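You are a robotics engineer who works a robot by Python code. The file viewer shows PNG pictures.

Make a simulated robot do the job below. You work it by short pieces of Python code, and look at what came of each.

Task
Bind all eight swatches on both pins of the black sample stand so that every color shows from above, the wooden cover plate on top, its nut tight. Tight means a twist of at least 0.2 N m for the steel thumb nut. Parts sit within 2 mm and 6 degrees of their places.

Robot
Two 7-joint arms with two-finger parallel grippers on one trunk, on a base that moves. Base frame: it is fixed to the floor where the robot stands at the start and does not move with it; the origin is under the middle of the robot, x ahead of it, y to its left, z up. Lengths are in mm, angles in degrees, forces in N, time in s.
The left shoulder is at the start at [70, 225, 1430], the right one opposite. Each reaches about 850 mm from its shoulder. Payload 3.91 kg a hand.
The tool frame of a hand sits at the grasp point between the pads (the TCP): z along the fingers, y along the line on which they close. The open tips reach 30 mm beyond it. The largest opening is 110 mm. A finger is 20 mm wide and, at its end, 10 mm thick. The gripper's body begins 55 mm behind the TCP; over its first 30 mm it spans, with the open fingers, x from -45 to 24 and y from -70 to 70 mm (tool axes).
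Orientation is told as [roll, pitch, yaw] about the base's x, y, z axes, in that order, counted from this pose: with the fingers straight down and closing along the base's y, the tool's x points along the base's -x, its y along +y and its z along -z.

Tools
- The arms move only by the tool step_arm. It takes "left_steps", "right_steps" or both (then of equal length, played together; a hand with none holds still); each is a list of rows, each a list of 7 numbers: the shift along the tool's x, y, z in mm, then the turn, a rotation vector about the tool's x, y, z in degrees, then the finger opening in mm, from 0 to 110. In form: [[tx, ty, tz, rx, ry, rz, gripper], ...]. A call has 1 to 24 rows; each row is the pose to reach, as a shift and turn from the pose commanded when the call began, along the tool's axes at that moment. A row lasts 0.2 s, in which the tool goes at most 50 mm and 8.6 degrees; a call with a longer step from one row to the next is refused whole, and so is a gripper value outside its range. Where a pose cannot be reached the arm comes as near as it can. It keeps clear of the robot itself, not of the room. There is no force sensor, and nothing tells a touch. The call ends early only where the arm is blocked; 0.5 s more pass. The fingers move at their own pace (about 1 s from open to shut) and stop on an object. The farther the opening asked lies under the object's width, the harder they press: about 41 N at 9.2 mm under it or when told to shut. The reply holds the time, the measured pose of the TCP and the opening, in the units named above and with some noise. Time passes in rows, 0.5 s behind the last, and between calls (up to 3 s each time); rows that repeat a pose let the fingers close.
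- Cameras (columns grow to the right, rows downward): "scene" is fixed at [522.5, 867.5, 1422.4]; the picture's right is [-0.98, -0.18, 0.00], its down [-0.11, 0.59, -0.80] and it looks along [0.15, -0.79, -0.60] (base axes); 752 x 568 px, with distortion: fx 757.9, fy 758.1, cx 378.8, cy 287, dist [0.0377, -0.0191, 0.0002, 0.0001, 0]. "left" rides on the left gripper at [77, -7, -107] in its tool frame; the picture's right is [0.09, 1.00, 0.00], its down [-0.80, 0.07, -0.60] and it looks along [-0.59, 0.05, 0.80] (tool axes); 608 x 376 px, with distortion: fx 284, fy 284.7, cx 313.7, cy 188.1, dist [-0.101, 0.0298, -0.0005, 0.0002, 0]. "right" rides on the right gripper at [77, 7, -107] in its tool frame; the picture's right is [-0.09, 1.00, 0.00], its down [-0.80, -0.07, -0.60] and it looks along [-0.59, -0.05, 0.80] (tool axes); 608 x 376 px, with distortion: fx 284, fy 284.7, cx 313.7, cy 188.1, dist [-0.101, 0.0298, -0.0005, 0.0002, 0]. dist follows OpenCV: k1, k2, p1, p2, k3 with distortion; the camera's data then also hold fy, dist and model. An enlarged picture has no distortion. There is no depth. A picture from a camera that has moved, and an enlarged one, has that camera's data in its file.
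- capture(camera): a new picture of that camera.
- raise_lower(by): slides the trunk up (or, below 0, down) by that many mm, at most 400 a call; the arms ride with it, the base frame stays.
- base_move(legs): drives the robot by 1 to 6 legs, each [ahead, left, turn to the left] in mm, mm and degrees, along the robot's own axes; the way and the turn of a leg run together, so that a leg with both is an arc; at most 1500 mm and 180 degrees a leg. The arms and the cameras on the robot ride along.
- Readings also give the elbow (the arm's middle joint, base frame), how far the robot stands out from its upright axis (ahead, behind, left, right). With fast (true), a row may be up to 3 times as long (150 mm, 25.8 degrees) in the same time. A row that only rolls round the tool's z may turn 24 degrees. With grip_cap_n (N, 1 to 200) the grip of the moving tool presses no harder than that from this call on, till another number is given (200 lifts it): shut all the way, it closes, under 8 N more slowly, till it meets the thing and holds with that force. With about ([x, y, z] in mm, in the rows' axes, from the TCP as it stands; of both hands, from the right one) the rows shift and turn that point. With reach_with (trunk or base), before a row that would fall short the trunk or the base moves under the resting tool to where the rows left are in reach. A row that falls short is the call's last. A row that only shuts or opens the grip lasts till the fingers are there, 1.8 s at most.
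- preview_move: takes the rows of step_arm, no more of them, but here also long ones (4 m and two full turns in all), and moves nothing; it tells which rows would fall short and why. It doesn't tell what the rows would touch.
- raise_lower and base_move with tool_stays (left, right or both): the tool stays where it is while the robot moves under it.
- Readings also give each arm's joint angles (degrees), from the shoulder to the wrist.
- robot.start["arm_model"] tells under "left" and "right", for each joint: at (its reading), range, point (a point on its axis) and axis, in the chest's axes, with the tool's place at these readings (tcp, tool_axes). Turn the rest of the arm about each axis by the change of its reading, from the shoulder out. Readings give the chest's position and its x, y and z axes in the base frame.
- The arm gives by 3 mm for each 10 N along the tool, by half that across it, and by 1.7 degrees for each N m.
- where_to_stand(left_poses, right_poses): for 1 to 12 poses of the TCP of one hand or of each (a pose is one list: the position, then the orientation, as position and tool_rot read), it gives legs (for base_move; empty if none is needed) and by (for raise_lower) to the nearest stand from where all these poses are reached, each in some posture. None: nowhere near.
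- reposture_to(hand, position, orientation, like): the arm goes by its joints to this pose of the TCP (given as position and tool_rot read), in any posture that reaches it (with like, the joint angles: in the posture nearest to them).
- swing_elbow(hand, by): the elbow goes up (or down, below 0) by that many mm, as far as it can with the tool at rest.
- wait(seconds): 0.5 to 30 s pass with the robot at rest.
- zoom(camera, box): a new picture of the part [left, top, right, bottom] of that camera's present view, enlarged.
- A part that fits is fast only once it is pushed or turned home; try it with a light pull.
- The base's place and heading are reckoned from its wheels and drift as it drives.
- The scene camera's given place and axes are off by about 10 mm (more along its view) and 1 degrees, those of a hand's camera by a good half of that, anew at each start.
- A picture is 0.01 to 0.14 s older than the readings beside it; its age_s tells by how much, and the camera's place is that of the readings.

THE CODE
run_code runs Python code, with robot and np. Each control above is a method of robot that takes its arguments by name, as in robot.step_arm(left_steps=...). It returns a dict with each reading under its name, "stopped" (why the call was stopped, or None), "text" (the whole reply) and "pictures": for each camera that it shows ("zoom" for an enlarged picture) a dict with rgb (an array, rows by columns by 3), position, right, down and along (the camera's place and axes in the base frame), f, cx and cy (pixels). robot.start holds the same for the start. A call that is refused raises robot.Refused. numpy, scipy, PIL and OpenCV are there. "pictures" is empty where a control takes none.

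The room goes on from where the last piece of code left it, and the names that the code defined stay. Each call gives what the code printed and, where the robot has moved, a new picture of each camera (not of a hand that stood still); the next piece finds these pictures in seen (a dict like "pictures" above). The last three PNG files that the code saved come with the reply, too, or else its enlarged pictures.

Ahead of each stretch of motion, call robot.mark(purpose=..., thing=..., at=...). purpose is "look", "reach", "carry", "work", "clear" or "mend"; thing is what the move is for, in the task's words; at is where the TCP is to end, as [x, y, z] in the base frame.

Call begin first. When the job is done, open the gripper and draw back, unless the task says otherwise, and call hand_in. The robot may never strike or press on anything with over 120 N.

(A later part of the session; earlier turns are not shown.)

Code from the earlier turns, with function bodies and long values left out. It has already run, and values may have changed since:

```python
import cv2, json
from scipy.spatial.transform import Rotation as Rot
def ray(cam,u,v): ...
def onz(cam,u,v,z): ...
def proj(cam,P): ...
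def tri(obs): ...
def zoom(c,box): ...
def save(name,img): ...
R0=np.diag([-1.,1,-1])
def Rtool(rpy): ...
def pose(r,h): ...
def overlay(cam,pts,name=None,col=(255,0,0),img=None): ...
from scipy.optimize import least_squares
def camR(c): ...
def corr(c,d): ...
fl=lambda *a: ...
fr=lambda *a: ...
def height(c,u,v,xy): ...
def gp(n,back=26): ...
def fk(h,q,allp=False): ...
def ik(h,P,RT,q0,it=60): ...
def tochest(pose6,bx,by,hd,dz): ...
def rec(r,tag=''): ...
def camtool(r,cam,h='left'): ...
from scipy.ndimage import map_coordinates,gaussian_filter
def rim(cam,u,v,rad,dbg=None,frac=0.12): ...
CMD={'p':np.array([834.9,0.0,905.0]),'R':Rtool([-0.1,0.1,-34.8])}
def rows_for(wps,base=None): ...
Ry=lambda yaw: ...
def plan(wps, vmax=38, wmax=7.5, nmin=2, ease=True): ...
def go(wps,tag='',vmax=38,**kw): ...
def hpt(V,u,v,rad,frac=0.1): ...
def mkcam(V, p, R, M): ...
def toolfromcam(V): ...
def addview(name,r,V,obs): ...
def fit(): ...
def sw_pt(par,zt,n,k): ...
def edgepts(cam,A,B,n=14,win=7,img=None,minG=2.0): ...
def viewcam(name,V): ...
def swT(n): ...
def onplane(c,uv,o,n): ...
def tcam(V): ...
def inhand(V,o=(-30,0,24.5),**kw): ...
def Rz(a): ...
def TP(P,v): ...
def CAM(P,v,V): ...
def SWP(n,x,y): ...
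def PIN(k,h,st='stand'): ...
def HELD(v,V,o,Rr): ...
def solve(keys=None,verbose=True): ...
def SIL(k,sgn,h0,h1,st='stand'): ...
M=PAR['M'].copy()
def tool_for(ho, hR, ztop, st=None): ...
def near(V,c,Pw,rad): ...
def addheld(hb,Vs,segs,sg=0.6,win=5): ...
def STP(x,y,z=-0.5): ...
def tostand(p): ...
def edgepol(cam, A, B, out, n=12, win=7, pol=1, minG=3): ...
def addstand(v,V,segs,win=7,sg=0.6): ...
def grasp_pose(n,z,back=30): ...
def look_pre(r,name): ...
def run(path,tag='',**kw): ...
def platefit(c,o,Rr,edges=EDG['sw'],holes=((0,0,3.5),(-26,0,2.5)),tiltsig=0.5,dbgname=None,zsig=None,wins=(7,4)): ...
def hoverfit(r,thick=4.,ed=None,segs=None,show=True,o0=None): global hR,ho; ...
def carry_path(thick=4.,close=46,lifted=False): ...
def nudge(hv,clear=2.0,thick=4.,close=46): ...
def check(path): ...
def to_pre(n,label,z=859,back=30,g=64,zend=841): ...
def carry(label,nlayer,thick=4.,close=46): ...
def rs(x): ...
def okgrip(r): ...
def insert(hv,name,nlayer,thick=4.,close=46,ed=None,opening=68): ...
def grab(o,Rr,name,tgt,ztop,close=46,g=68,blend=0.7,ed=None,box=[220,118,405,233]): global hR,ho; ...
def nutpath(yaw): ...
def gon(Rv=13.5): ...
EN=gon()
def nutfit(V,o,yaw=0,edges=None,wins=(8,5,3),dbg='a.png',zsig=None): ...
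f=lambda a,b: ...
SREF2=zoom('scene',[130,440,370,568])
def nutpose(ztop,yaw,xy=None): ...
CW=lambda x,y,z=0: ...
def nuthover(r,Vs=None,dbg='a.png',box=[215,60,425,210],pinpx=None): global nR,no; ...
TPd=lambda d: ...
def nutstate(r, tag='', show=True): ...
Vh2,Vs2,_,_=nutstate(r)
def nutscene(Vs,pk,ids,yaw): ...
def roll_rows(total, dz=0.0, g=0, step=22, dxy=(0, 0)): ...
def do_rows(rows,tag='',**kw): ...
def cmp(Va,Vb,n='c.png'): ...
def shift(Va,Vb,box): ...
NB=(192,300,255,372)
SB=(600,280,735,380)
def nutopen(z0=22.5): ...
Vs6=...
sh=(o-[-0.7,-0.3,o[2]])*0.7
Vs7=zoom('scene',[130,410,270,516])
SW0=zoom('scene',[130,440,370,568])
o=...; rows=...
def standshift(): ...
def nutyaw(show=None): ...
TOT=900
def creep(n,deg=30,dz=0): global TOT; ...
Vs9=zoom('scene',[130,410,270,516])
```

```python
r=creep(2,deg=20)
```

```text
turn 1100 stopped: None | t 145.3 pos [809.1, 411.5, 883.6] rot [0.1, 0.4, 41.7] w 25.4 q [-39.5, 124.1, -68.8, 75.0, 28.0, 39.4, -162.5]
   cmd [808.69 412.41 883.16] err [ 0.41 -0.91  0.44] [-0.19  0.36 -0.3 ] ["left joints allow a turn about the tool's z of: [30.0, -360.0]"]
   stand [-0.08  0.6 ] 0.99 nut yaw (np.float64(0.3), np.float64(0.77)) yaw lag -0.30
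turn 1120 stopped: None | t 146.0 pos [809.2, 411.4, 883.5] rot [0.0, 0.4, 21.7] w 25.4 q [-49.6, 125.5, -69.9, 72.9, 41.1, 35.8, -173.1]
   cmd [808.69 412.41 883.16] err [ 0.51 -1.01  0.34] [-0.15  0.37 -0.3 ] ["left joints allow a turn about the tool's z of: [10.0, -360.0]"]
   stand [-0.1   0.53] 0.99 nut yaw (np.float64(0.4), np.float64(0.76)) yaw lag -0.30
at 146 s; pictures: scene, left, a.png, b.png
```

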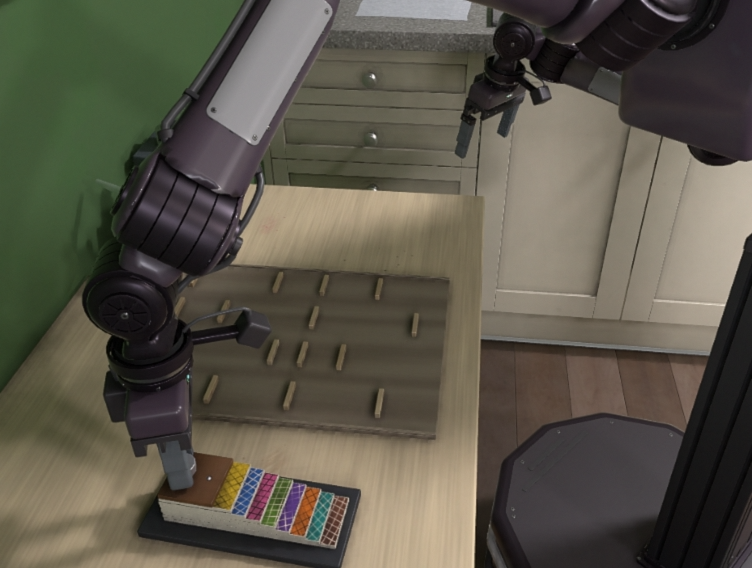

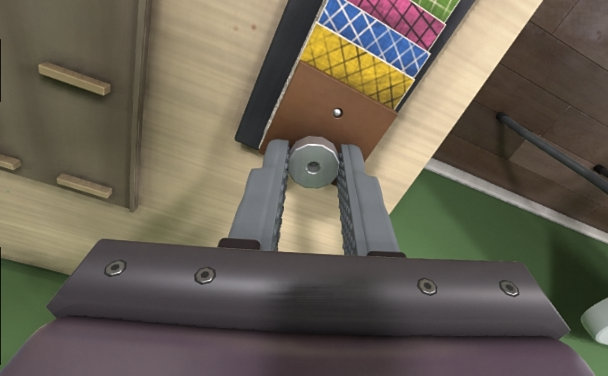

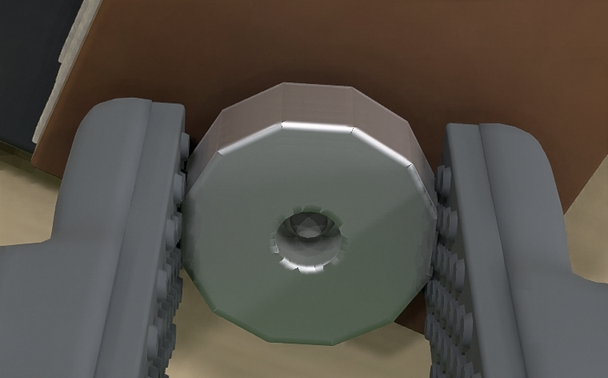

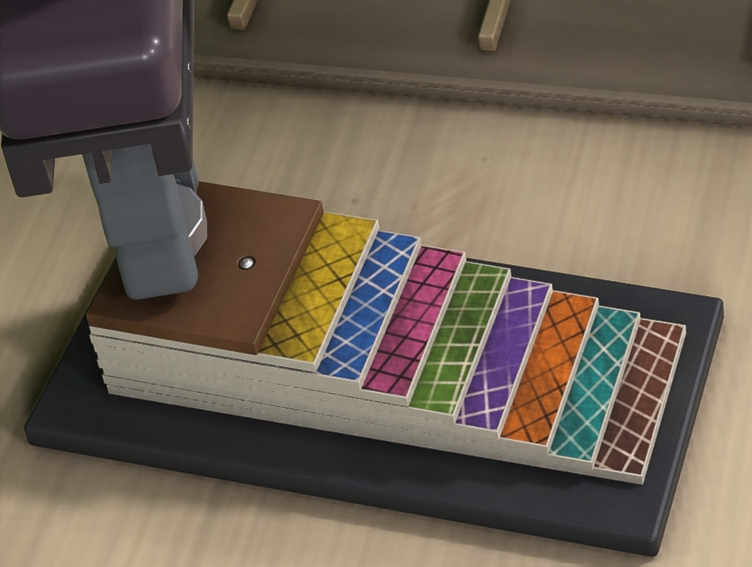

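```python
rows=[[0,0,0,0,0,0,40]]+roll_rows(-360,dz=-0.5,g=40,step=23.5)
r=do_rows(rows,'wind back')
o,Rr=nutopen(23.3)
sh=(o-[-0.7,-0.3,o[2]])*0.7;print('shift',sh)
if np.linalg.norm(sh)<1.5 and 20<o[2]<25.5:
    r=do_rows([[sh[0],sh[1],0,0,0,0,40],[sh[0],sh[1],0,0,0,0,0]],'regrip',grip_cap_n=20);print(nutyaw())
    r=creep(12,deg=24,dz=0)
```

```text
wind back stopped: None | t 150.3 pos [811.0, 411.6, 883.9] rot [0.0, 0.0, 21.9] w 40.3 q [41.4, 108.7, -79.2, 68.5, -60.3, 25.6, 115.0]
   cmd [808.69 412.41 883.66] err [ 2.31 -0.81  0.24] [ 0.   0.  -0.1] ["left joints allow a turn about the tool's z of: [360.0, -60.0]"]
nut in tool [-0.16  0.2  23.27] [-0.07 -0.5   0.42] {'rms': 0.49, 'n': [14, 14, 14, 13, 14, 14, 14, 14, 14, 7, 14, 14], 'holes': 0}
shift [0.38 0.35 0.  ]
regrip stopped: None | t 151.5 pos [809.3, 412.5, 882.9] rot [0.1, 0.0, 21.9] w 25.7 q [41.6, 109.0, -79.6, 68.9, -59.9, 25.6, 115.2]
   cmd [808.21 412.6  883.66] err [ 1.09 -0.1  -0.76] [ 0.09  0.04 -0.1 ] ["left joints allow a turn about the tool's z of: [360.0, -60.0]"]
(np.float64(0.16), np.float64(0.72))
turn 1144 stopped: None | t 152.3 pos [809.3, 412.7, 882.8] rot [0.0, 0.0, -2.2] w 25.7 q [36.0, 109.5, -77.3, 69.7, -56.8, 27.7, 93.3]
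   cmd [808.21 412.6  883.66] err [ 1.09  0.1  -0.86] [ 0.   0.  -0.2] ["left joints allow a turn about the tool's z of: [350.0, -90.0]"]
   stand [0.14 0.5 ] 0.99 nut yaw (np.float64(-0.08), np.float64(0.73)) yaw lag -0.20
turn 1168 stopped: None | t 153.0 pos [809.4, 412.8, 882.8] rot [-0.1, 0.2, -26.3] w 25.7 q [30.1, 110.2, -75.1, 70.5, -53.3, 29.9, 71.7]
   cmd [808.21 412.6  883.66] err [ 1.19  0.2  -0.86] [-0.    0.22 -0.3 ] ["left joints allow a turn about the tool's z of: [320.0, -110.0]"]
   stand [0.13 0.45] 0.99 nut yaw (np.float64(-0.25), np.float64(0.74)) yaw lag -0.30
turn 1192 stopped: None | t 153.7 pos [809.5, 412.8, 882.7] rot [0.0, 0.2, -50.4] w 25.7 q [24.2, 111.2, -73.0, 71.7, -49.2, 31.9, 50.8]
   cmd [808.21 412.6  883.66] err [ 1.29  0.2  -0.96] [ 0.15  0.13 -0.4 ] ["left joints allow a turn about the tool's z of: [300.0, -140.0]"]
   stand [0.11 0.38] 0.99 nut yaw (np.float64(-0.34), np.float64(0.68)) yaw lag -0.40
turn 1216 stopped: None | t 154.5 pos [809.6, 412.9, 882.6] rot [0.0, 0.2, -74.5] w 25.7 q [18.1, 112.5, -71.3, 73.0, -44.2, 33.9, 30.4]
   cmd [808.21 412.6  883.66] err [ 1.39  0.3  -1.06] [ 0.19  0.05 -0.5 ] ["left joints allow a turn about the tool's z of: [270.0, -160.0]"]
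   stand [0.09 0.33] 0.99 nut yaw (np.float64(0.1), np.float64(0.7)) yaw lag -0.50
turn 1240 stopped: None | t 155.2 pos [809.7, 413.0, 882.6] rot [-0.1, 0.0, -98.4] w 25.7 q [12.0, 113.8, -70.0, 73.9, -38.4, 36.3, 10.4]
   cmd [808.21 412.6  883.66] err [ 1.49  0.4  -1.06] [ 0.01  0.1  -0.4 ] ["left joints allow a turn about the tool's z of: [250.0, -180.0]"]
   stand [0.08 0.28] 1.0 nut yaw (np.float64(0.09), np.float64(0.76)) yaw lag -0.40
turn 1264 stopped: None | t 156.5 pos [809.6, 412.7, 881.7] rot [-0.1, -0.2, -122.5] w 25.7 q [5.8, 115.3, -69.0, 75.1, -32.0, 38.2, -9.0]
   cmd [808.21 412.6  883.66] err [ 1.39  0.1  -1.96] [-0.12  0.19 -0.5 ] ["left joints allow a turn about the tool's z of: [230.0, -210.0]"]
   stand [0.07 0.26] 1.0 nut yaw (np.float64(0.18), np.float64(0.87)) yaw lag -0.50
turn 1288 stopped: None | t 157.3 pos [809.7, 412.6, 881.6] rot [-0.1, -0.2, -146.2] w 25.7 q [-0.2, 117.0, -68.3, 76.4, -24.9, 39.4, -27.7]
   cmd [808.21 412.6  883.66] err [ 1.49  0.   -2.06] [-0.03  0.22 -0.2 ] ["left joints allow a turn about the tool's z of: [200.0, -230.0]"]
   stand [0.07 0.26] 1.0 nut yaw (np.float64(0.1), np.float64(0.88)) yaw lag -0.20
turn 1312 stopped: None | t 158.0 pos [809.6, 412.4, 881.6] rot [-0.1, 0.0, -170.5] w 25.7 q [-6.2, 118.5, -68.1, 77.3, -17.1, 40.4, -46.4]
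   cmd [808.21 412.6  883.66] err [ 1.39 -0.2  -2.06] [ 0.1   0.02 -0.5 ] ["left joints allow a turn about the tool's z of: [180.0, -260.0]"]
   stand [0.09 0.31] 1.0 nut yaw (np.float64(0.12), np.float64(0.88)) yaw lag -0.50
turn 1336 stopped: None | t 158.8 pos [809.6, 412.3, 881.5] rot [-0.1, 0.1, 165.6] w 25.7 q [-12.1, 120.0, -68.2, 77.8, -9.0, 41.0, -64.8]
   cmd [808.21 412.6  883.66] err [ 1.39 -0.3  -2.16] [ 0.07 -0.12 -0.4 ] ["left joints allow a turn about the tool's z of: [150.0, -280.0]"]
   stand [0.1  0.36] 0.99 nut yaw (np.float64(-0.06), np.float64(0.87)) yaw lag -0.40
turn 1360 stopped: None | t 159.6 pos [809.4, 412.3, 881.5] rot [-0.1, 0.3, 141.7] w 25.7 q [-17.8, 121.3, -68.4, 78.1, -0.7, 41.2, -83.0]
   cmd [808.21 412.6  883.66] err [ 1.19 -0.3  -2.16] [-0.11 -0.3  -0.3 ] ["left joints allow a turn about the tool's z of: [130.0, -300.0]"]
   stand [0.13 0.45] 0.99 nut yaw (np.float64(0.14), np.float64(0.89)) yaw lag -0.30
turn 1384 stopped: None | t 160.4 pos [809.4, 412.2, 881.4] rot [-0.3, 0.0, 117.8] w 25.7 q [-24.0, 122.6, -68.5, 78.1, 7.5, 40.9, -101.1]
   cmd [808.21 412.6  883.66] err [ 1.19 -0.4  -2.26] [ 0.14 -0.27 -0.2 ] ["left joints allow a turn about the tool's z of: [110.0, -330.0]"]
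   stand [-0.1   0.52] 0.99 nut yaw (np.float64(0.12), np.float64(0.88)) yaw lag -0.20
turn 1408 stopped: None | t 161.1 pos [809.3, 412.2, 881.3] rot [-0.2, 0.1, 93.8] w 25.7 q [-29.8, 123.4, -69.0, 77.4, 16.0, 40.5, -119.2]
   cmd [808.21 412.6  883.66] err [ 1.09 -0.4  -2.36] [-0.09 -0.21 -0.2 ] ["left joints allow a turn about the tool's z of: [80.0, -350.0]"]
   stand [-0.09  0.53] 0.99 nut yaw (np.float64(0.07), np.float64(0.81)) yaw lag -0.20
at 161 s; pictures: scene, left, a.png, b.png
```

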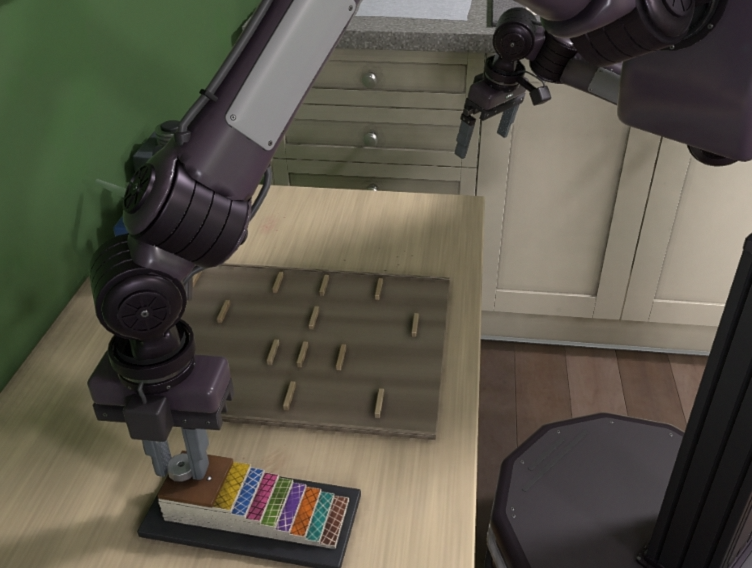

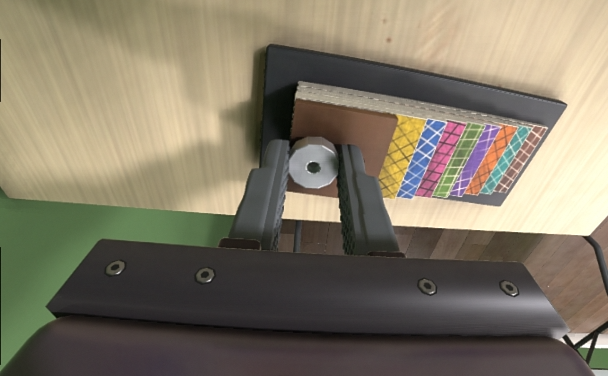

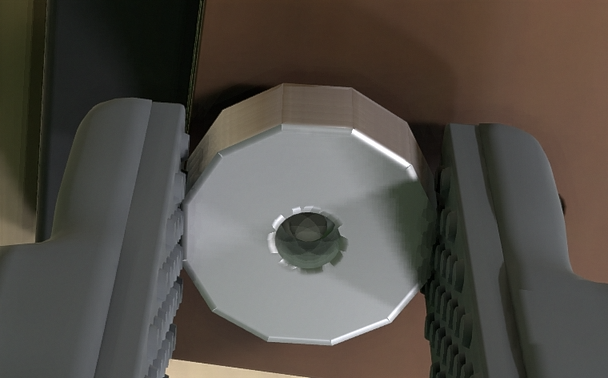

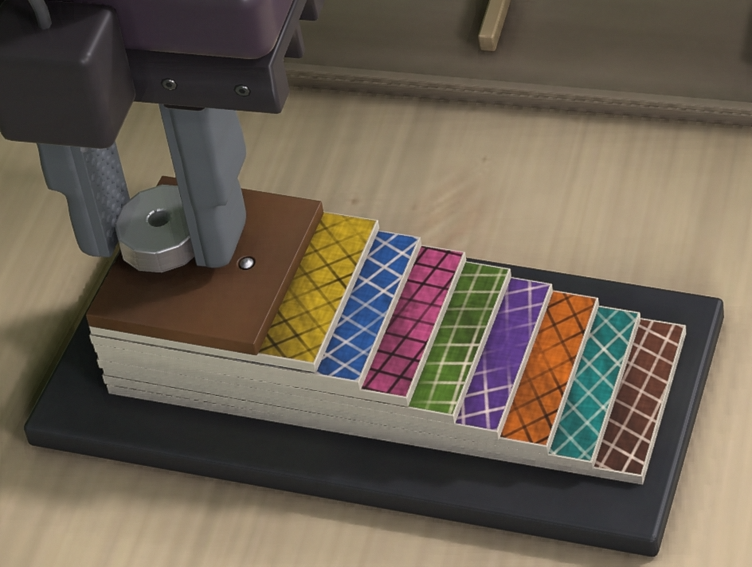

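```python
def creep(n,deg=24,dz=0,wlim=26.0):
    global TOT
    for i in range(n):
        rows=[[0,0,dz,0,0,8,0],[0,0,dz,0,0,deg,0]] if (dz and i==0) else [[0,0,0,0,0,deg/2,0],[0,0,0,0,0,deg,0]]
        r=do_rows(rows,'turn %d'%(TOT+deg));TOT+=deg
        (sh,m),V=standshift();ny=nutyaw('a.png');ye=Rot.from_matrix(pose(r,'left')[1]@CMD['R'].T).as_rotvec(degrees=True)[2]
        print('   stand',sh,m,'nut yaw',ny,'yaw lag %.2f'%ye)
        if m<0.85 or np.abs(sh-[0,0.6]).max()>2.5 or r['left_gripper_width']>wlim or ye>0.25 or abs(ny[0])>1.5:print('SOMETHING');break
    save('b.png',V['rgb']);return r
r=creep(3,deg=23,dz=3.0)
```

```text
turn 1431 stopped: None | t 161.9 pos [809.2, 412.3, 881.3] rot [-0.2, 0.2, 71.1] w 25.7 q [-35.7, 123.9, -69.1, 76.2, 23.7, 39.6, -136.4]
   cmd [808.21 412.6  880.66] err [ 0.99 -0.3   0.64] [-0.25 -0.12  0.1 ] ["left joints allow a turn about the tool's z of: [60.0, -360.0]"]
   stand [-0.09  0.56] 0.99 nut yaw (np.float64(-0.09), np.float64(0.81)) yaw lag 0.10
turn 1454 stopped: None | t 162.6 pos [809.3, 412.0, 882.5] rot [-0.3, 0.0, 48.1] w 25.7 q [-41.5, 124.7, -69.7, 75.3, 31.5, 37.8, -154.0]
   cmd [808.21 412.6  880.66] err [ 1.09 -0.6   1.84] [-0.2  -0.22  0.1 ] ["left joints allow a turn about the tool's z of: [30.0, -360.0]"]
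   stand [-0.09  0.56] 0.99 nut yaw (np.float64(0.59), np.float64(0.72)) yaw lag 0.10
turn 1477 stopped: None | t 164.0 pos [809.1, 412.0, 882.0] rot [-0.1, -0.2, 25.2] w 26.1 q [-47.4, 125.4, -70.1, 74.1, 38.7, 35.6, -171.6]
   cmd [808.21 412.6  880.66] err [ 0.89 -0.6   1.34] [-0.01 -0.22  0.2 ] ["left joints allow a turn about the tool's z of: [10.0, -360.0]"]
   stand [-0.07  0.6 ] 0.99 nut yaw (np.float64(5.22), np.float64(0.61)) yaw lag 0.20
SOMETHING
at 164 s; pictures: scene, left, a.png, b.png
```

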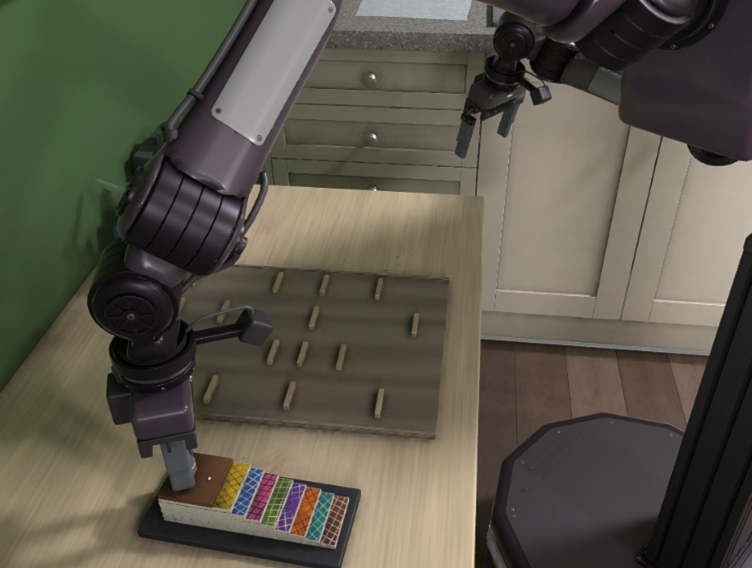

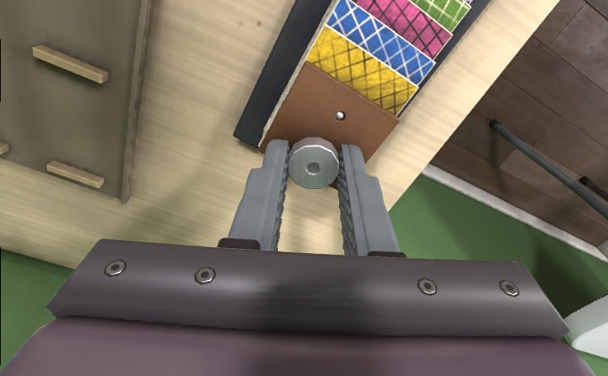

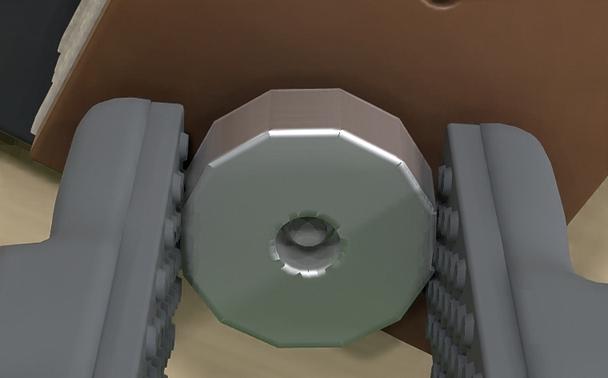

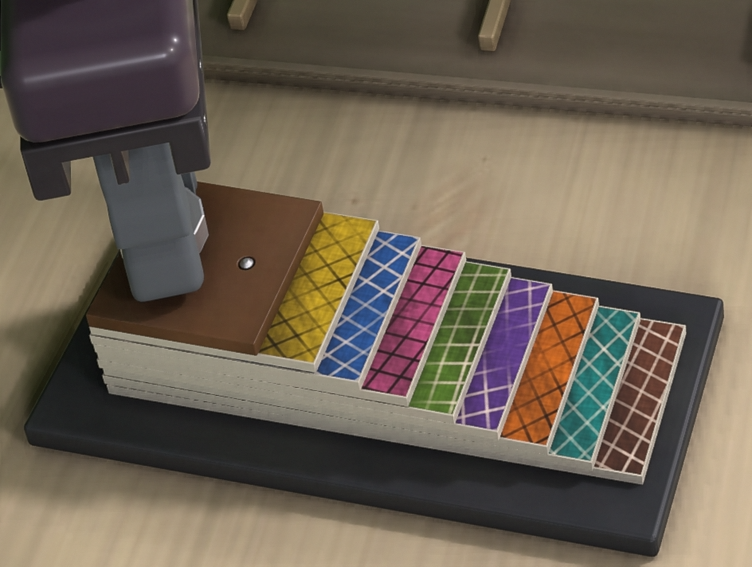

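```python
A0=robot.capture(camera='left')['pictures']['left'];A0z=zoom('left',[0,0,260,160]);A0y=zoom('left',[380,0,608,141])
r=do_rows([[0,0,0,0,0,0,0],[0,0,0,0,0,3.5,0],[0,0,0,0,0,7,0]],'snug',grip_cap_n=30);TOT+=7
(sh,m),V=standshift();ny=nutyaw('a.png');print('stand',sh,m,'nut yaw',ny);save('b.png',V['rgb'])
A1=robot.capture(camera='left')['pictures']['left'];A1z=zoom('left',[0,0,260,160]);A1y=zoom('left',[380,0,608,141]);r_snug=r
```

```text
snug stopped: None | t 166.3 pos [808.7, 412.8, 879.8] rot [0.1, 0.2, 18.4] w 26.1 q [-53.0, 126.1, -70.6, 72.5, 45.4, 33.8, -173.5]
   cmd [808.21 412.6  880.66] err [ 0.49  0.2  -0.86] [0.03 0.22 0.4 ] ["left joints allow a turn about the tool's z of: [0.0, -360.0]"]
stand [-0.06  0.66] 0.99 nut yaw (np.float64(5.23), np.float64(0.42))
at 166 s; pictures: scene, left, a.png, b.png
```

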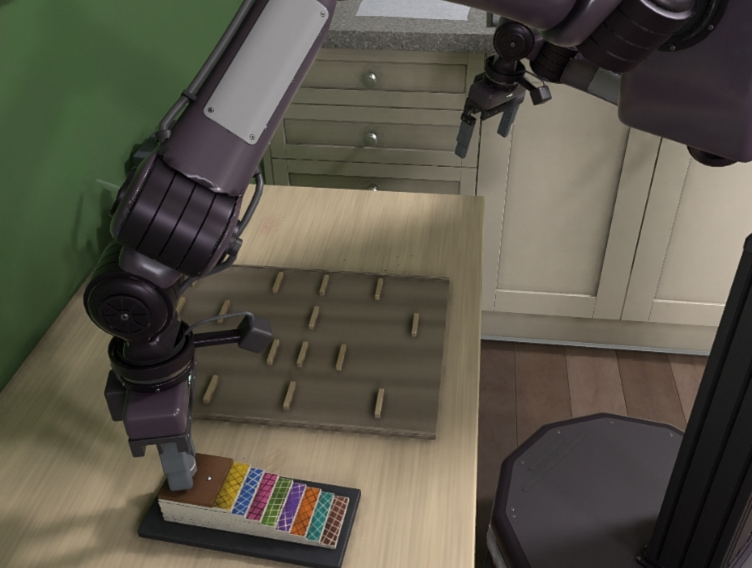

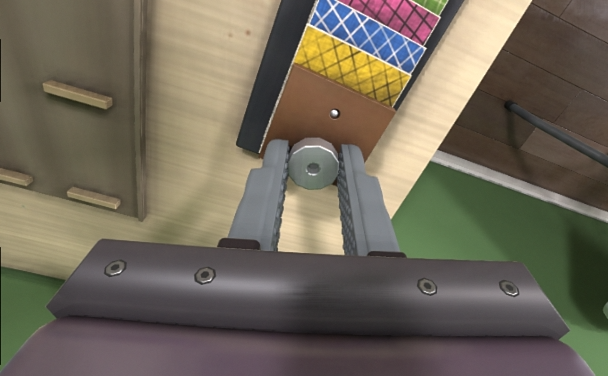

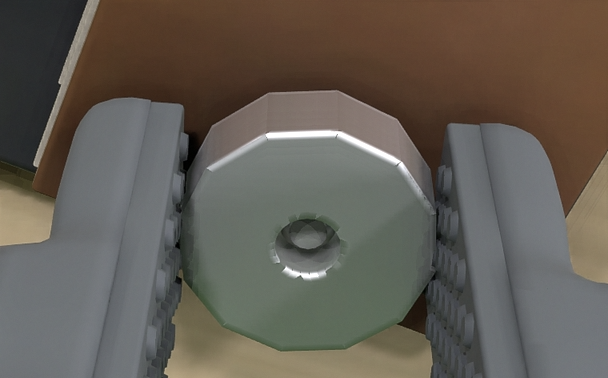

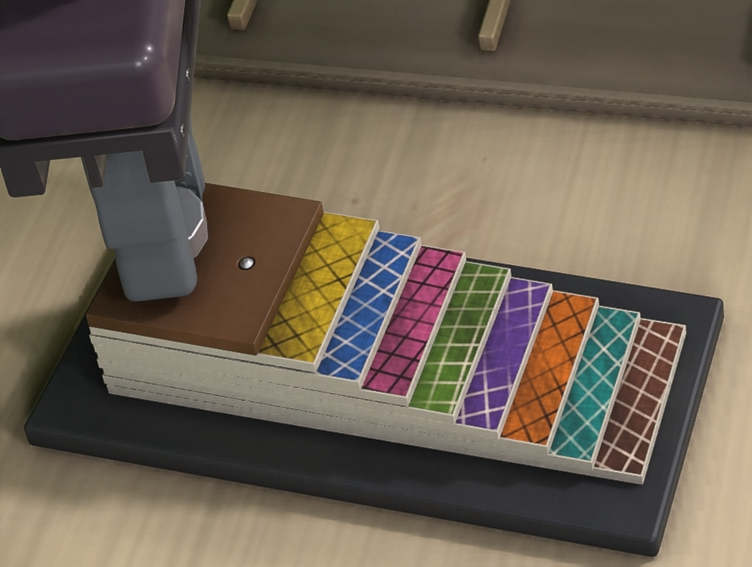

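```python
robot.mark(purpose='clear',thing='steel thumb nut',at=[808,413,881])
r=do_rows([[0,0,0,0,0,0,44]],'release nut')
A2=robot.capture(camera='left')['pictures']['left'];A2z=zoom('left',[0,0,260,160]);A2y=zoom('left',[380,0,608,141])
print('nut yaw',nutyaw('a.png'))
def relpose(pairs,rr):
    # the hand's change of pose between two pictures, from tracked points on the tray, table and floor
    p,R=pose(rr,'left');obs=[]
    for Va,Vb,zf in pairs:
        ga,gb=[cv2.cvtColor(V['rgb'],cv2.COLOR_RGB2GRAY) for V in(Va,Vb)]
        ga,gb=[cv2.GaussianBlur(g,(0,0),1.0) for g in(ga,gb)]
        q=cv2.goodFeaturesToTrack(ga,120,0.02,9);q2,st,_=cv2.calcOpticalFlowPyrLK(ga,gb,q,None,winSize=(17,17));q3,_,_=cv2.calcOpticalFlowPyrLK(gb,ga,q2,None,winSize=(17,17))
        c=mkcam(Va,p,R,M)
        for a,b,s_,a2 in zip(q[:,0],q2[:,0],st[:,0],q3[:,0]):
            z=zf(c,a)
            if s_ and z is not None and np.linalg.norm(a-a2)<0.2:obs.append((Vb,onz(c,*a,z),b))
    def res(d):
        R2=Rot.from_rotvec(d[3:],degrees=True).as_matrix()@R
        return np.concatenate([(proj(mkcam(V,p+d[:3],R2,M),P)-b)/0.3 for V,P,b in obs])
    s=least_squares(res,np.zeros(6),loss='cauchy');sd=np.sqrt(np.diag(np.linalg.inv(s.jac.T@s.jac)));return s.x,sd,len(obs),np.median(np.abs(s.fun))
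def zf(c,a):
    u,v=proj(mkcam(A1,*pose(r_snug,'left'),M),onz(c,*a,800))
    if v>225 or (215<u<410 and v>130):return None
    P=onz(c,*a,830);q=tostand(P)
    if abs(q[1])<27 and -150<q[0]<-42:return 839.6-4*max(0,np.ceil((-58-tostand(onz(c,*a,833))[0])/14))
    P=onz(c,*a,798)
    if P[1]<335:return 808
    if P[1]<365:return 798
    if u>420 and P[1]>560:return 0
    return None
print(relpose([(A1,A2,zf),(A1z,A2z,zf),(A1y,A2y,zf)],r_snug))
print('snug step',relpose([(A0,A1,zf)],r_snug))
```

```text
release nut stopped: None | t 167.2 pos [808.4, 412.7, 879.8] rot [0.1, 0.3, 17.8] w 43.7 q [-53.5, 126.0, -70.4, 72.3, 45.7, 33.7, -173.7]
   cmd [808.21 412.6  880.66] err [ 0.19  0.1  -0.86] [ 0.    0.32 -0.2 ] ["left joints allow a turn about the tool's z of: [0.0, -360.0]"]
nut yaw (np.float64(5.93), np.float64(0.54))
(array([ 0.68,  0.28, -1.72, -0.03,  0.17, -0.49]), array([0.03, 0.05, 0.08, 0.03, 0.03, 0.02]), 95, np.float64(0.38969831534837834))
snug step (array([ 0.23,  0.09, -0.19, -0.16,  0.66, -6.86]), array([0.26, 0.34, 0.45, 0.36, 0.32, 0.08]), 33, np.float64(0.6275583091647974))
at 167 s; pictures: scene, left, a.png
```

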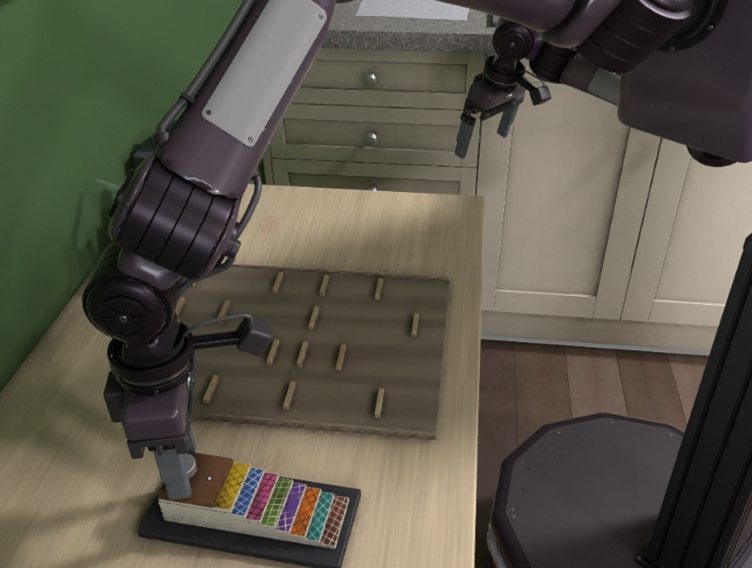

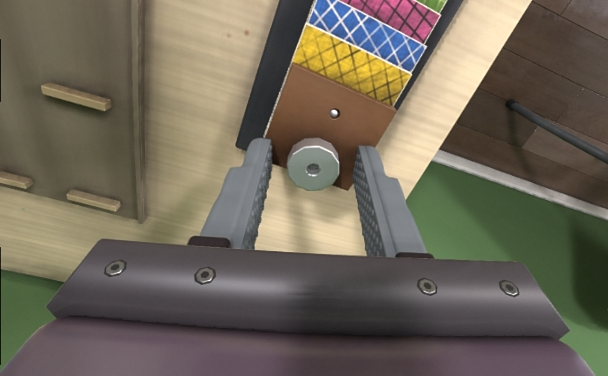

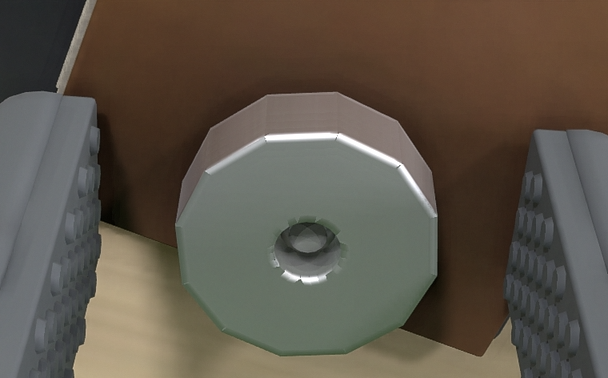

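```python
robot.mark(purpose='work',thing='steel thumb nut',at=[808,413,881])
r=do_rows([[0,0,-1,0,0,-8,42],[0,0,-1,0,0,-22,39],[0,0,-1,0,0,-35.9,36],[0,0,-1,0,0,-35.9,0]],'regrip',grip_cap_n=40);print('nut yaw',nutyaw())
B0=robot.capture(camera='left')['pictures']['left']
r=do_rows([[0,0,1.5,0,0,5,0],[0,0,1.5,0,0,10,0],[0,0,1.5,0,0,15,0]],'snug 2');TOT+=15
(sh,m),V=standshift();ny=nutyaw('a.png');print('stand',sh,m,'nut yaw',ny);save('b.png',V['rgb'])
A1=robot.capture(camera='left')['pictures']['left'];A1z=zoom('left',[0,0,260,160]);A1y=zoom('left',[380,0,608,141]);r_snug=r
```

```text
regrip stopped: None | t 168.8 pos [809.1, 412.0, 880.9] rot [0.1, 0.3, 53.4] w 25.2 q [-44.2, 125.2, -69.8, 74.6, 34.8, 37.5, -145.9]
   cmd [808.21 412.6  881.66] err [ 0.89 -0.6  -0.76] [-0.18  0.26 -0.5 ] ["left joints allow a turn about the tool's z of: [40.0, -360.0]"]
nut yaw (np.float64(0.97), np.float64(0.71))
snug 2 stopped: None | t 170.1 pos [808.8, 411.8, 880.8] rot [0.2, -0.1, 39.1] w 25.2 q [-47.9, 125.7, -70.1, 74.1, 39.1, 35.8, -157.1]
   cmd [808.21 412.6  880.16] err [ 0.59 -0.8   0.64] [0.22 0.05 0.2 ] ["left joints allow a turn about the tool's z of: [30.0, -360.0]"]
stand [-0.04  0.71] 0.99 nut yaw (np.float64(2.46), np.float64(0.58))
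at 171 s; pictures: scene, left, a.png, b.png
```

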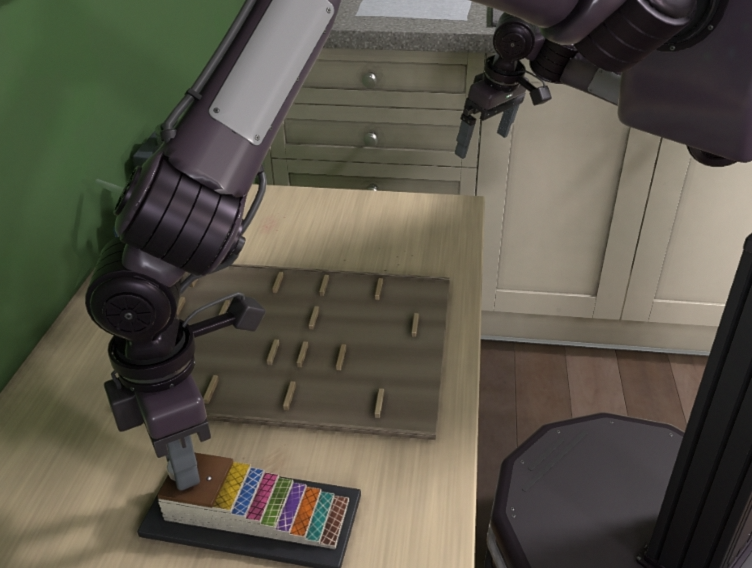

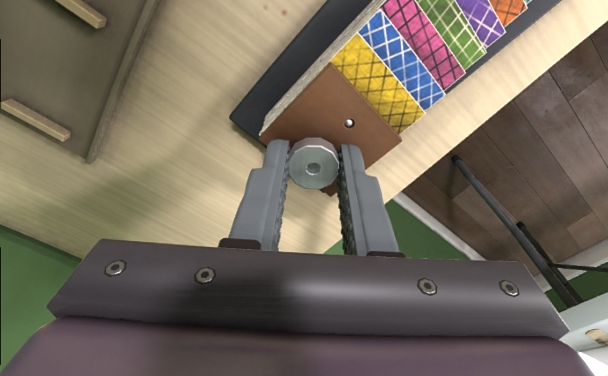

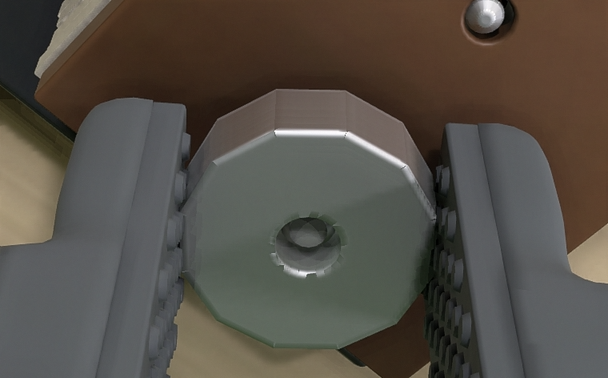

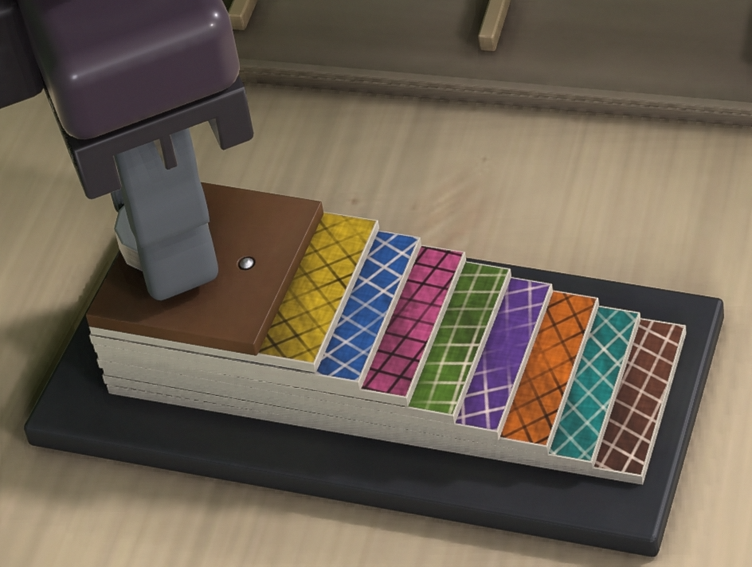

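```python
robot.mark(purpose='clear',thing='steel thumb nut',at=[808,413,880])
r=do_rows([[0,0,0,0,0,0,46]],'release nut',grip_cap_n=200)
A2=robot.capture(camera='left')['pictures']['left'];A2z=zoom('left',[0,0,260,160]);A2y=zoom('left',[380,0,608,141])
print('nut yaw',nutyaw('a.png'))
d,sd,n,m=relpose([(A1,A2,zf),(A1z,A2z,zf),(A1y,A2y,zf)],r_snug);print(d,sd,n,m,'twist %.2f N m'%(-d[5]/1.7))
```

```text
release nut stopped: None | t 172.7 pos [808.5, 412.1, 879.7] rot [0.3, 0.2, 38.9] w 46.3 q [-48.4, 125.4, -69.6, 73.7, 38.9, 36.0, -157.3]
   cmd [808.21 412.6  880.16] err [ 0.29 -0.5  -0.46] [ 0.11  0.34 -0.  ] ["left joints allow a turn about the tool's z of: [30.0, -360.0]"]
nut yaw (np.float64(1.15), np.float64(0.53))
[ 0.34  0.24 -2.6   0.01  0.15  0.01] [0.03 0.04 0.06 0.04 0.03 0.01] 176 0.2732002069575401 twist -0.01 N m
at 173 s; pictures: scene, left, a.png
```

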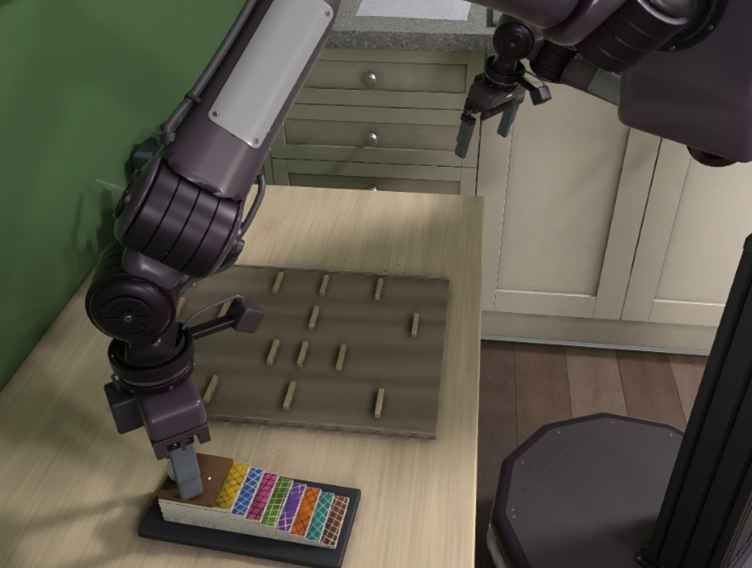

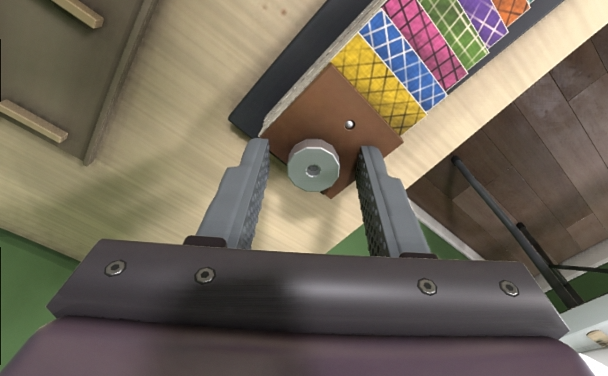

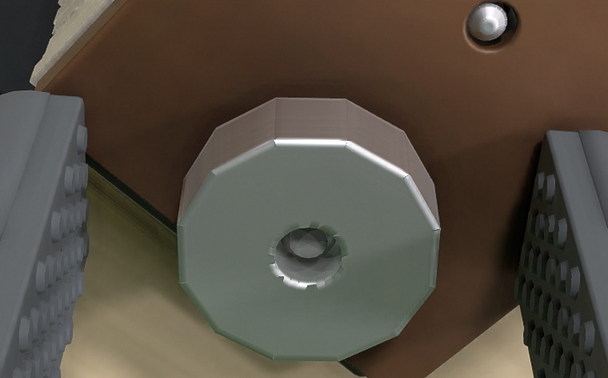

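```python
def nutlag():
    # lag of the nut behind the fingers, from its far silhouette edges
    Vn=zoom('left',[262,120,363,195]);c=tcam(Vn);best=None
    for z0 in(21,23):
        for ya in(0,6,12,-10):
            o,Rr,info=platefit(c,np.array([-0.5,-0.3,z0]),R0@Rz(ya),edges=[EN[i] for i in(0,1,4,5,6,9,10,11)],holes=(),wins=(12,7,4),tiltsig=0.1,zsig=3)
            sc=info['rms']+0.02*(112-sum(info['n']))
            if best is None or sc<best[0]:best=(sc,o,Rot.from_matrix(R0.T@Rr).as_rotvec(degrees=True)[2],info['rms'])
    save('a.png',Vn['rgb']);return best[1],round(best[2],2),best[3]
o,lag,q=nutlag();print(o,lag,q)
robot.mark(purpose='work',thing='steel thumb nut',at=[808,413,882])
back=-(60+np.clip(lag,1.5,3.5));dz=-2.5
r=do_rows([[0,0,dz,0,0,-6,46],[0,0,dz,0,0,-26,43],[0,0,dz,0,0,-47,40],[0,0,dz,0,0,back,36],[0,0,dz,0,0,back,0]],'regrip');print(nutlag())
for i in range(5):
    r=do_rows([[0,0,0,0,0,8,0],[0,0,0,0,0,16,0]],'tighten');TOT+=16
    (sh,m),V=standshift();o,lag,q=nutlag();print('   stand',sh,m,'lag',lag,q,o)
    if m<0.85 or np.abs(sh-[0,0.6]).max()>2.5 or abs(lag)>5 or r['left_gripper_width']>25.7:break
save('b.png',V['rgb'])
A1=robot.capture(camera='left')['pictures']['left'];A1z=zoom('left',[0,0,260,160]);A1y=zoom('left',[380,0,608,141]);r_snug=r
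```

```text
[-0.65 -0.15 19.  ] 3.57 0.43
regrip stopped: None | t 174.6 pos [808.5, 411.7, 882.4] rot [0.3, 0.0, 102.1] w 24.8 q [-33.5, 123.8, -68.6, 76.6, 20.1, 40.4, -107.6]
   cmd [808.21 412.6  882.66] err [ 0.29 -0.9  -0.26] [-0.06  0.29 -0.3 ] ["left joints allow a turn about the tool's z of: [90.0, -340.0]"]
(array([-2.41, -0.06, 23.93]), np.float64(0.43), 1.1)
tighten stopped: None | t 176.8 pos [808.9, 411.8, 883.7] rot [0.4, 0.1, 86.8] w 25.4 q [-37.2, 124.2, -69.0, 75.8, 25.3, 39.8, -119.3]
   cmd [808.21 412.6  882.66] err [ 0.69 -0.8   1.04] [-0.08  0.41  0.4 ] ["left joints allow a turn about the tool's z of: [70.0, -360.0]"]
   stand [-0.06  0.64] 0.99 lag 4.63 0.99 [-1.43 -0.03 23.7 ]
tighten stopped: None | t 178.3 pos [808.0, 412.5, 882.6] rot [0.0, 0.2, 70.4] w 25.8 q [-41.2, 124.5, -69.3, 74.8, 30.8, 38.6, -131.9]
   cmd [808.21 412.6  882.66] err [-0.21 -0.1  -0.06] [-0.19  0.07 -0.  ] ["left joints allow a turn about the tool's z of: [60.0, -360.0]"]
   stand [-0.08  0.59] 0.99 lag 15.17 0.71 [-0.22 -0.15 22.94]
at 179 s; pictures: scene, left, a.png, b.png
```

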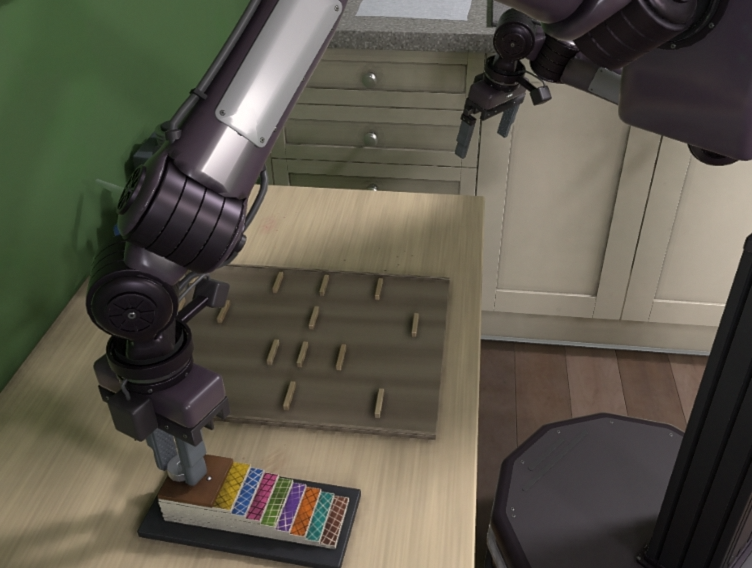

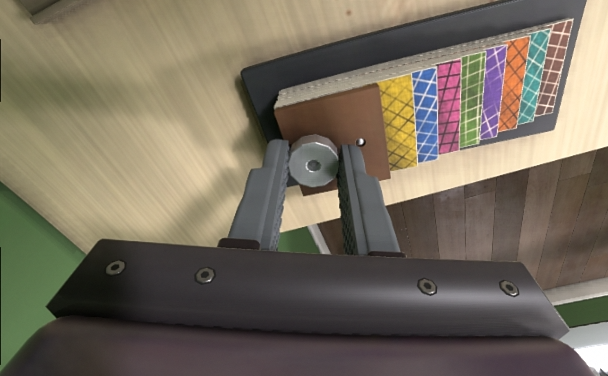

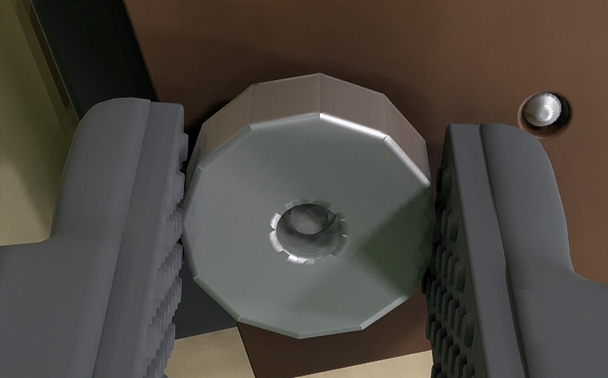

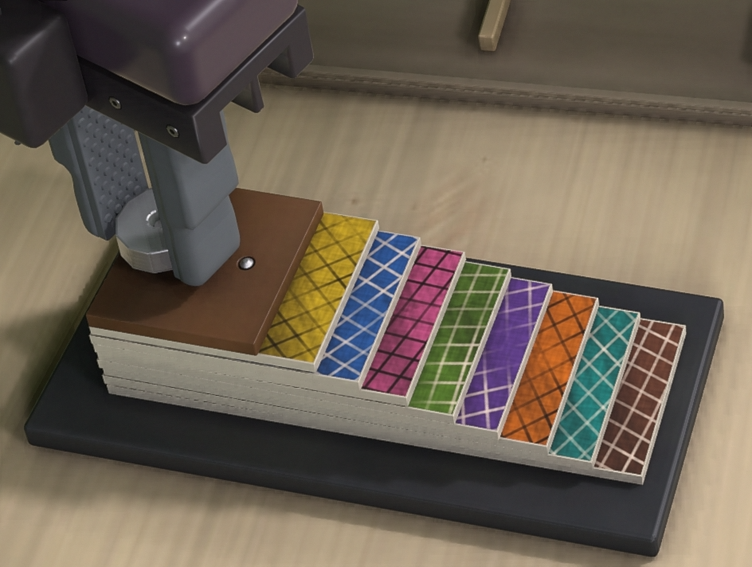

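```python
p0=CMD['p'].copy();R_=CMD['R']
robot.mark(purpose='clear',thing='steel thumb nut',at=[770,350,965])
path=[(p0,R_,50)];CMD['g']=50
path+=plan([(p0+[0,0,28],R_,60),(np.array([770,350,965.]),R_,80)])
check(path);r=run(path,'draw back')
F1=zoom('scene',[130,430,370,568]);F2=zoom('scene',[145,435,245,510]);F3=robot.capture(camera='left')['pictures']['left']
```

```text
draw back stopped: None | t 181.0 pos [767.9, 347.4, 965.8] rot [-0.1, -0.1, 70.1] w 79.7 q [-34.5, 145.7, -79.1, 98.7, 35.4, 35.6, -132.3]
   cmd [770. 350. 965.] err [-2.1 -2.6  0.8] [ 0.06 -0.13 -0.3 ] rows 5 chest z 1200.6
at 181 s; pictures: scene, left, 512_zoom.png, 513_zoom.png
```

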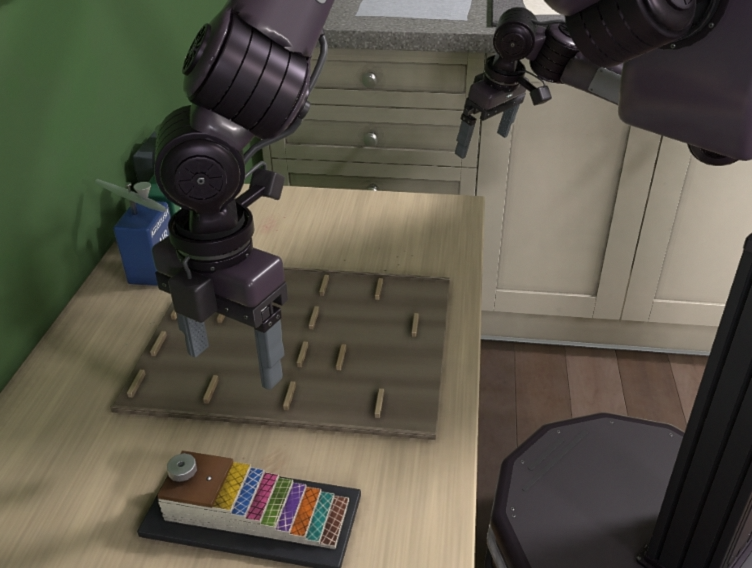

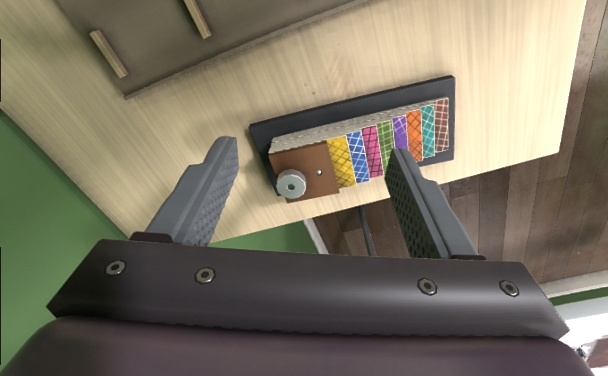

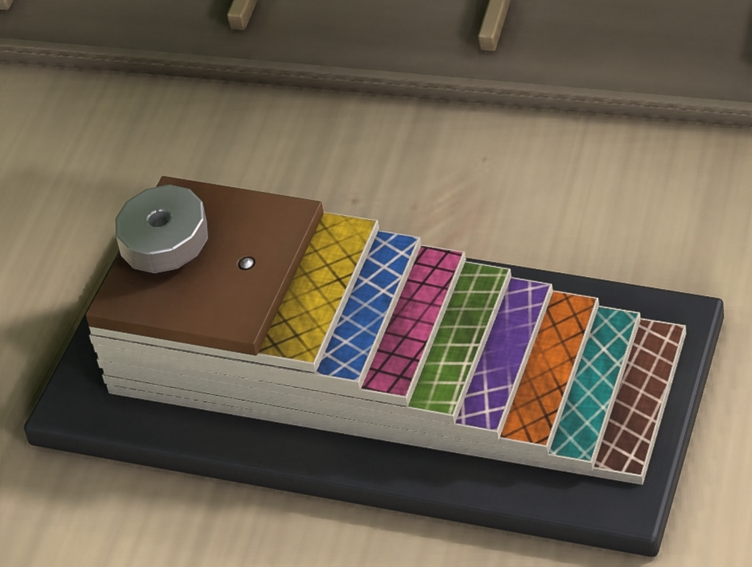

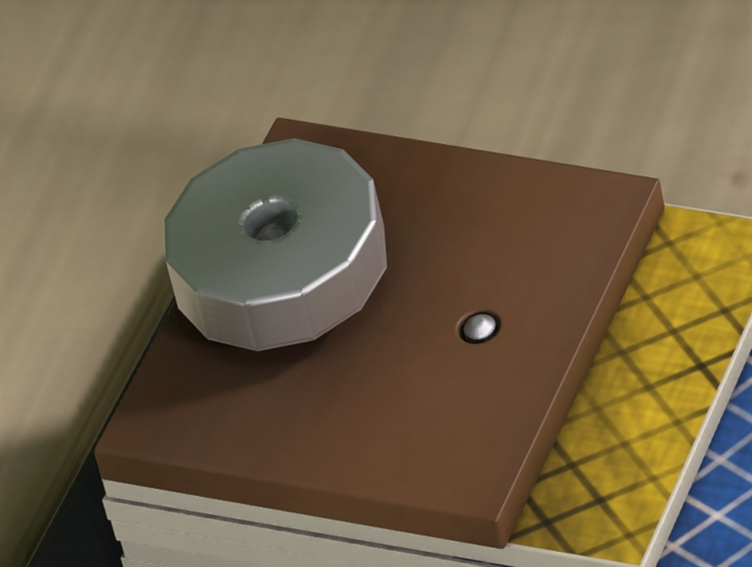

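Request:
hand_in()

```text
Handed in.
```

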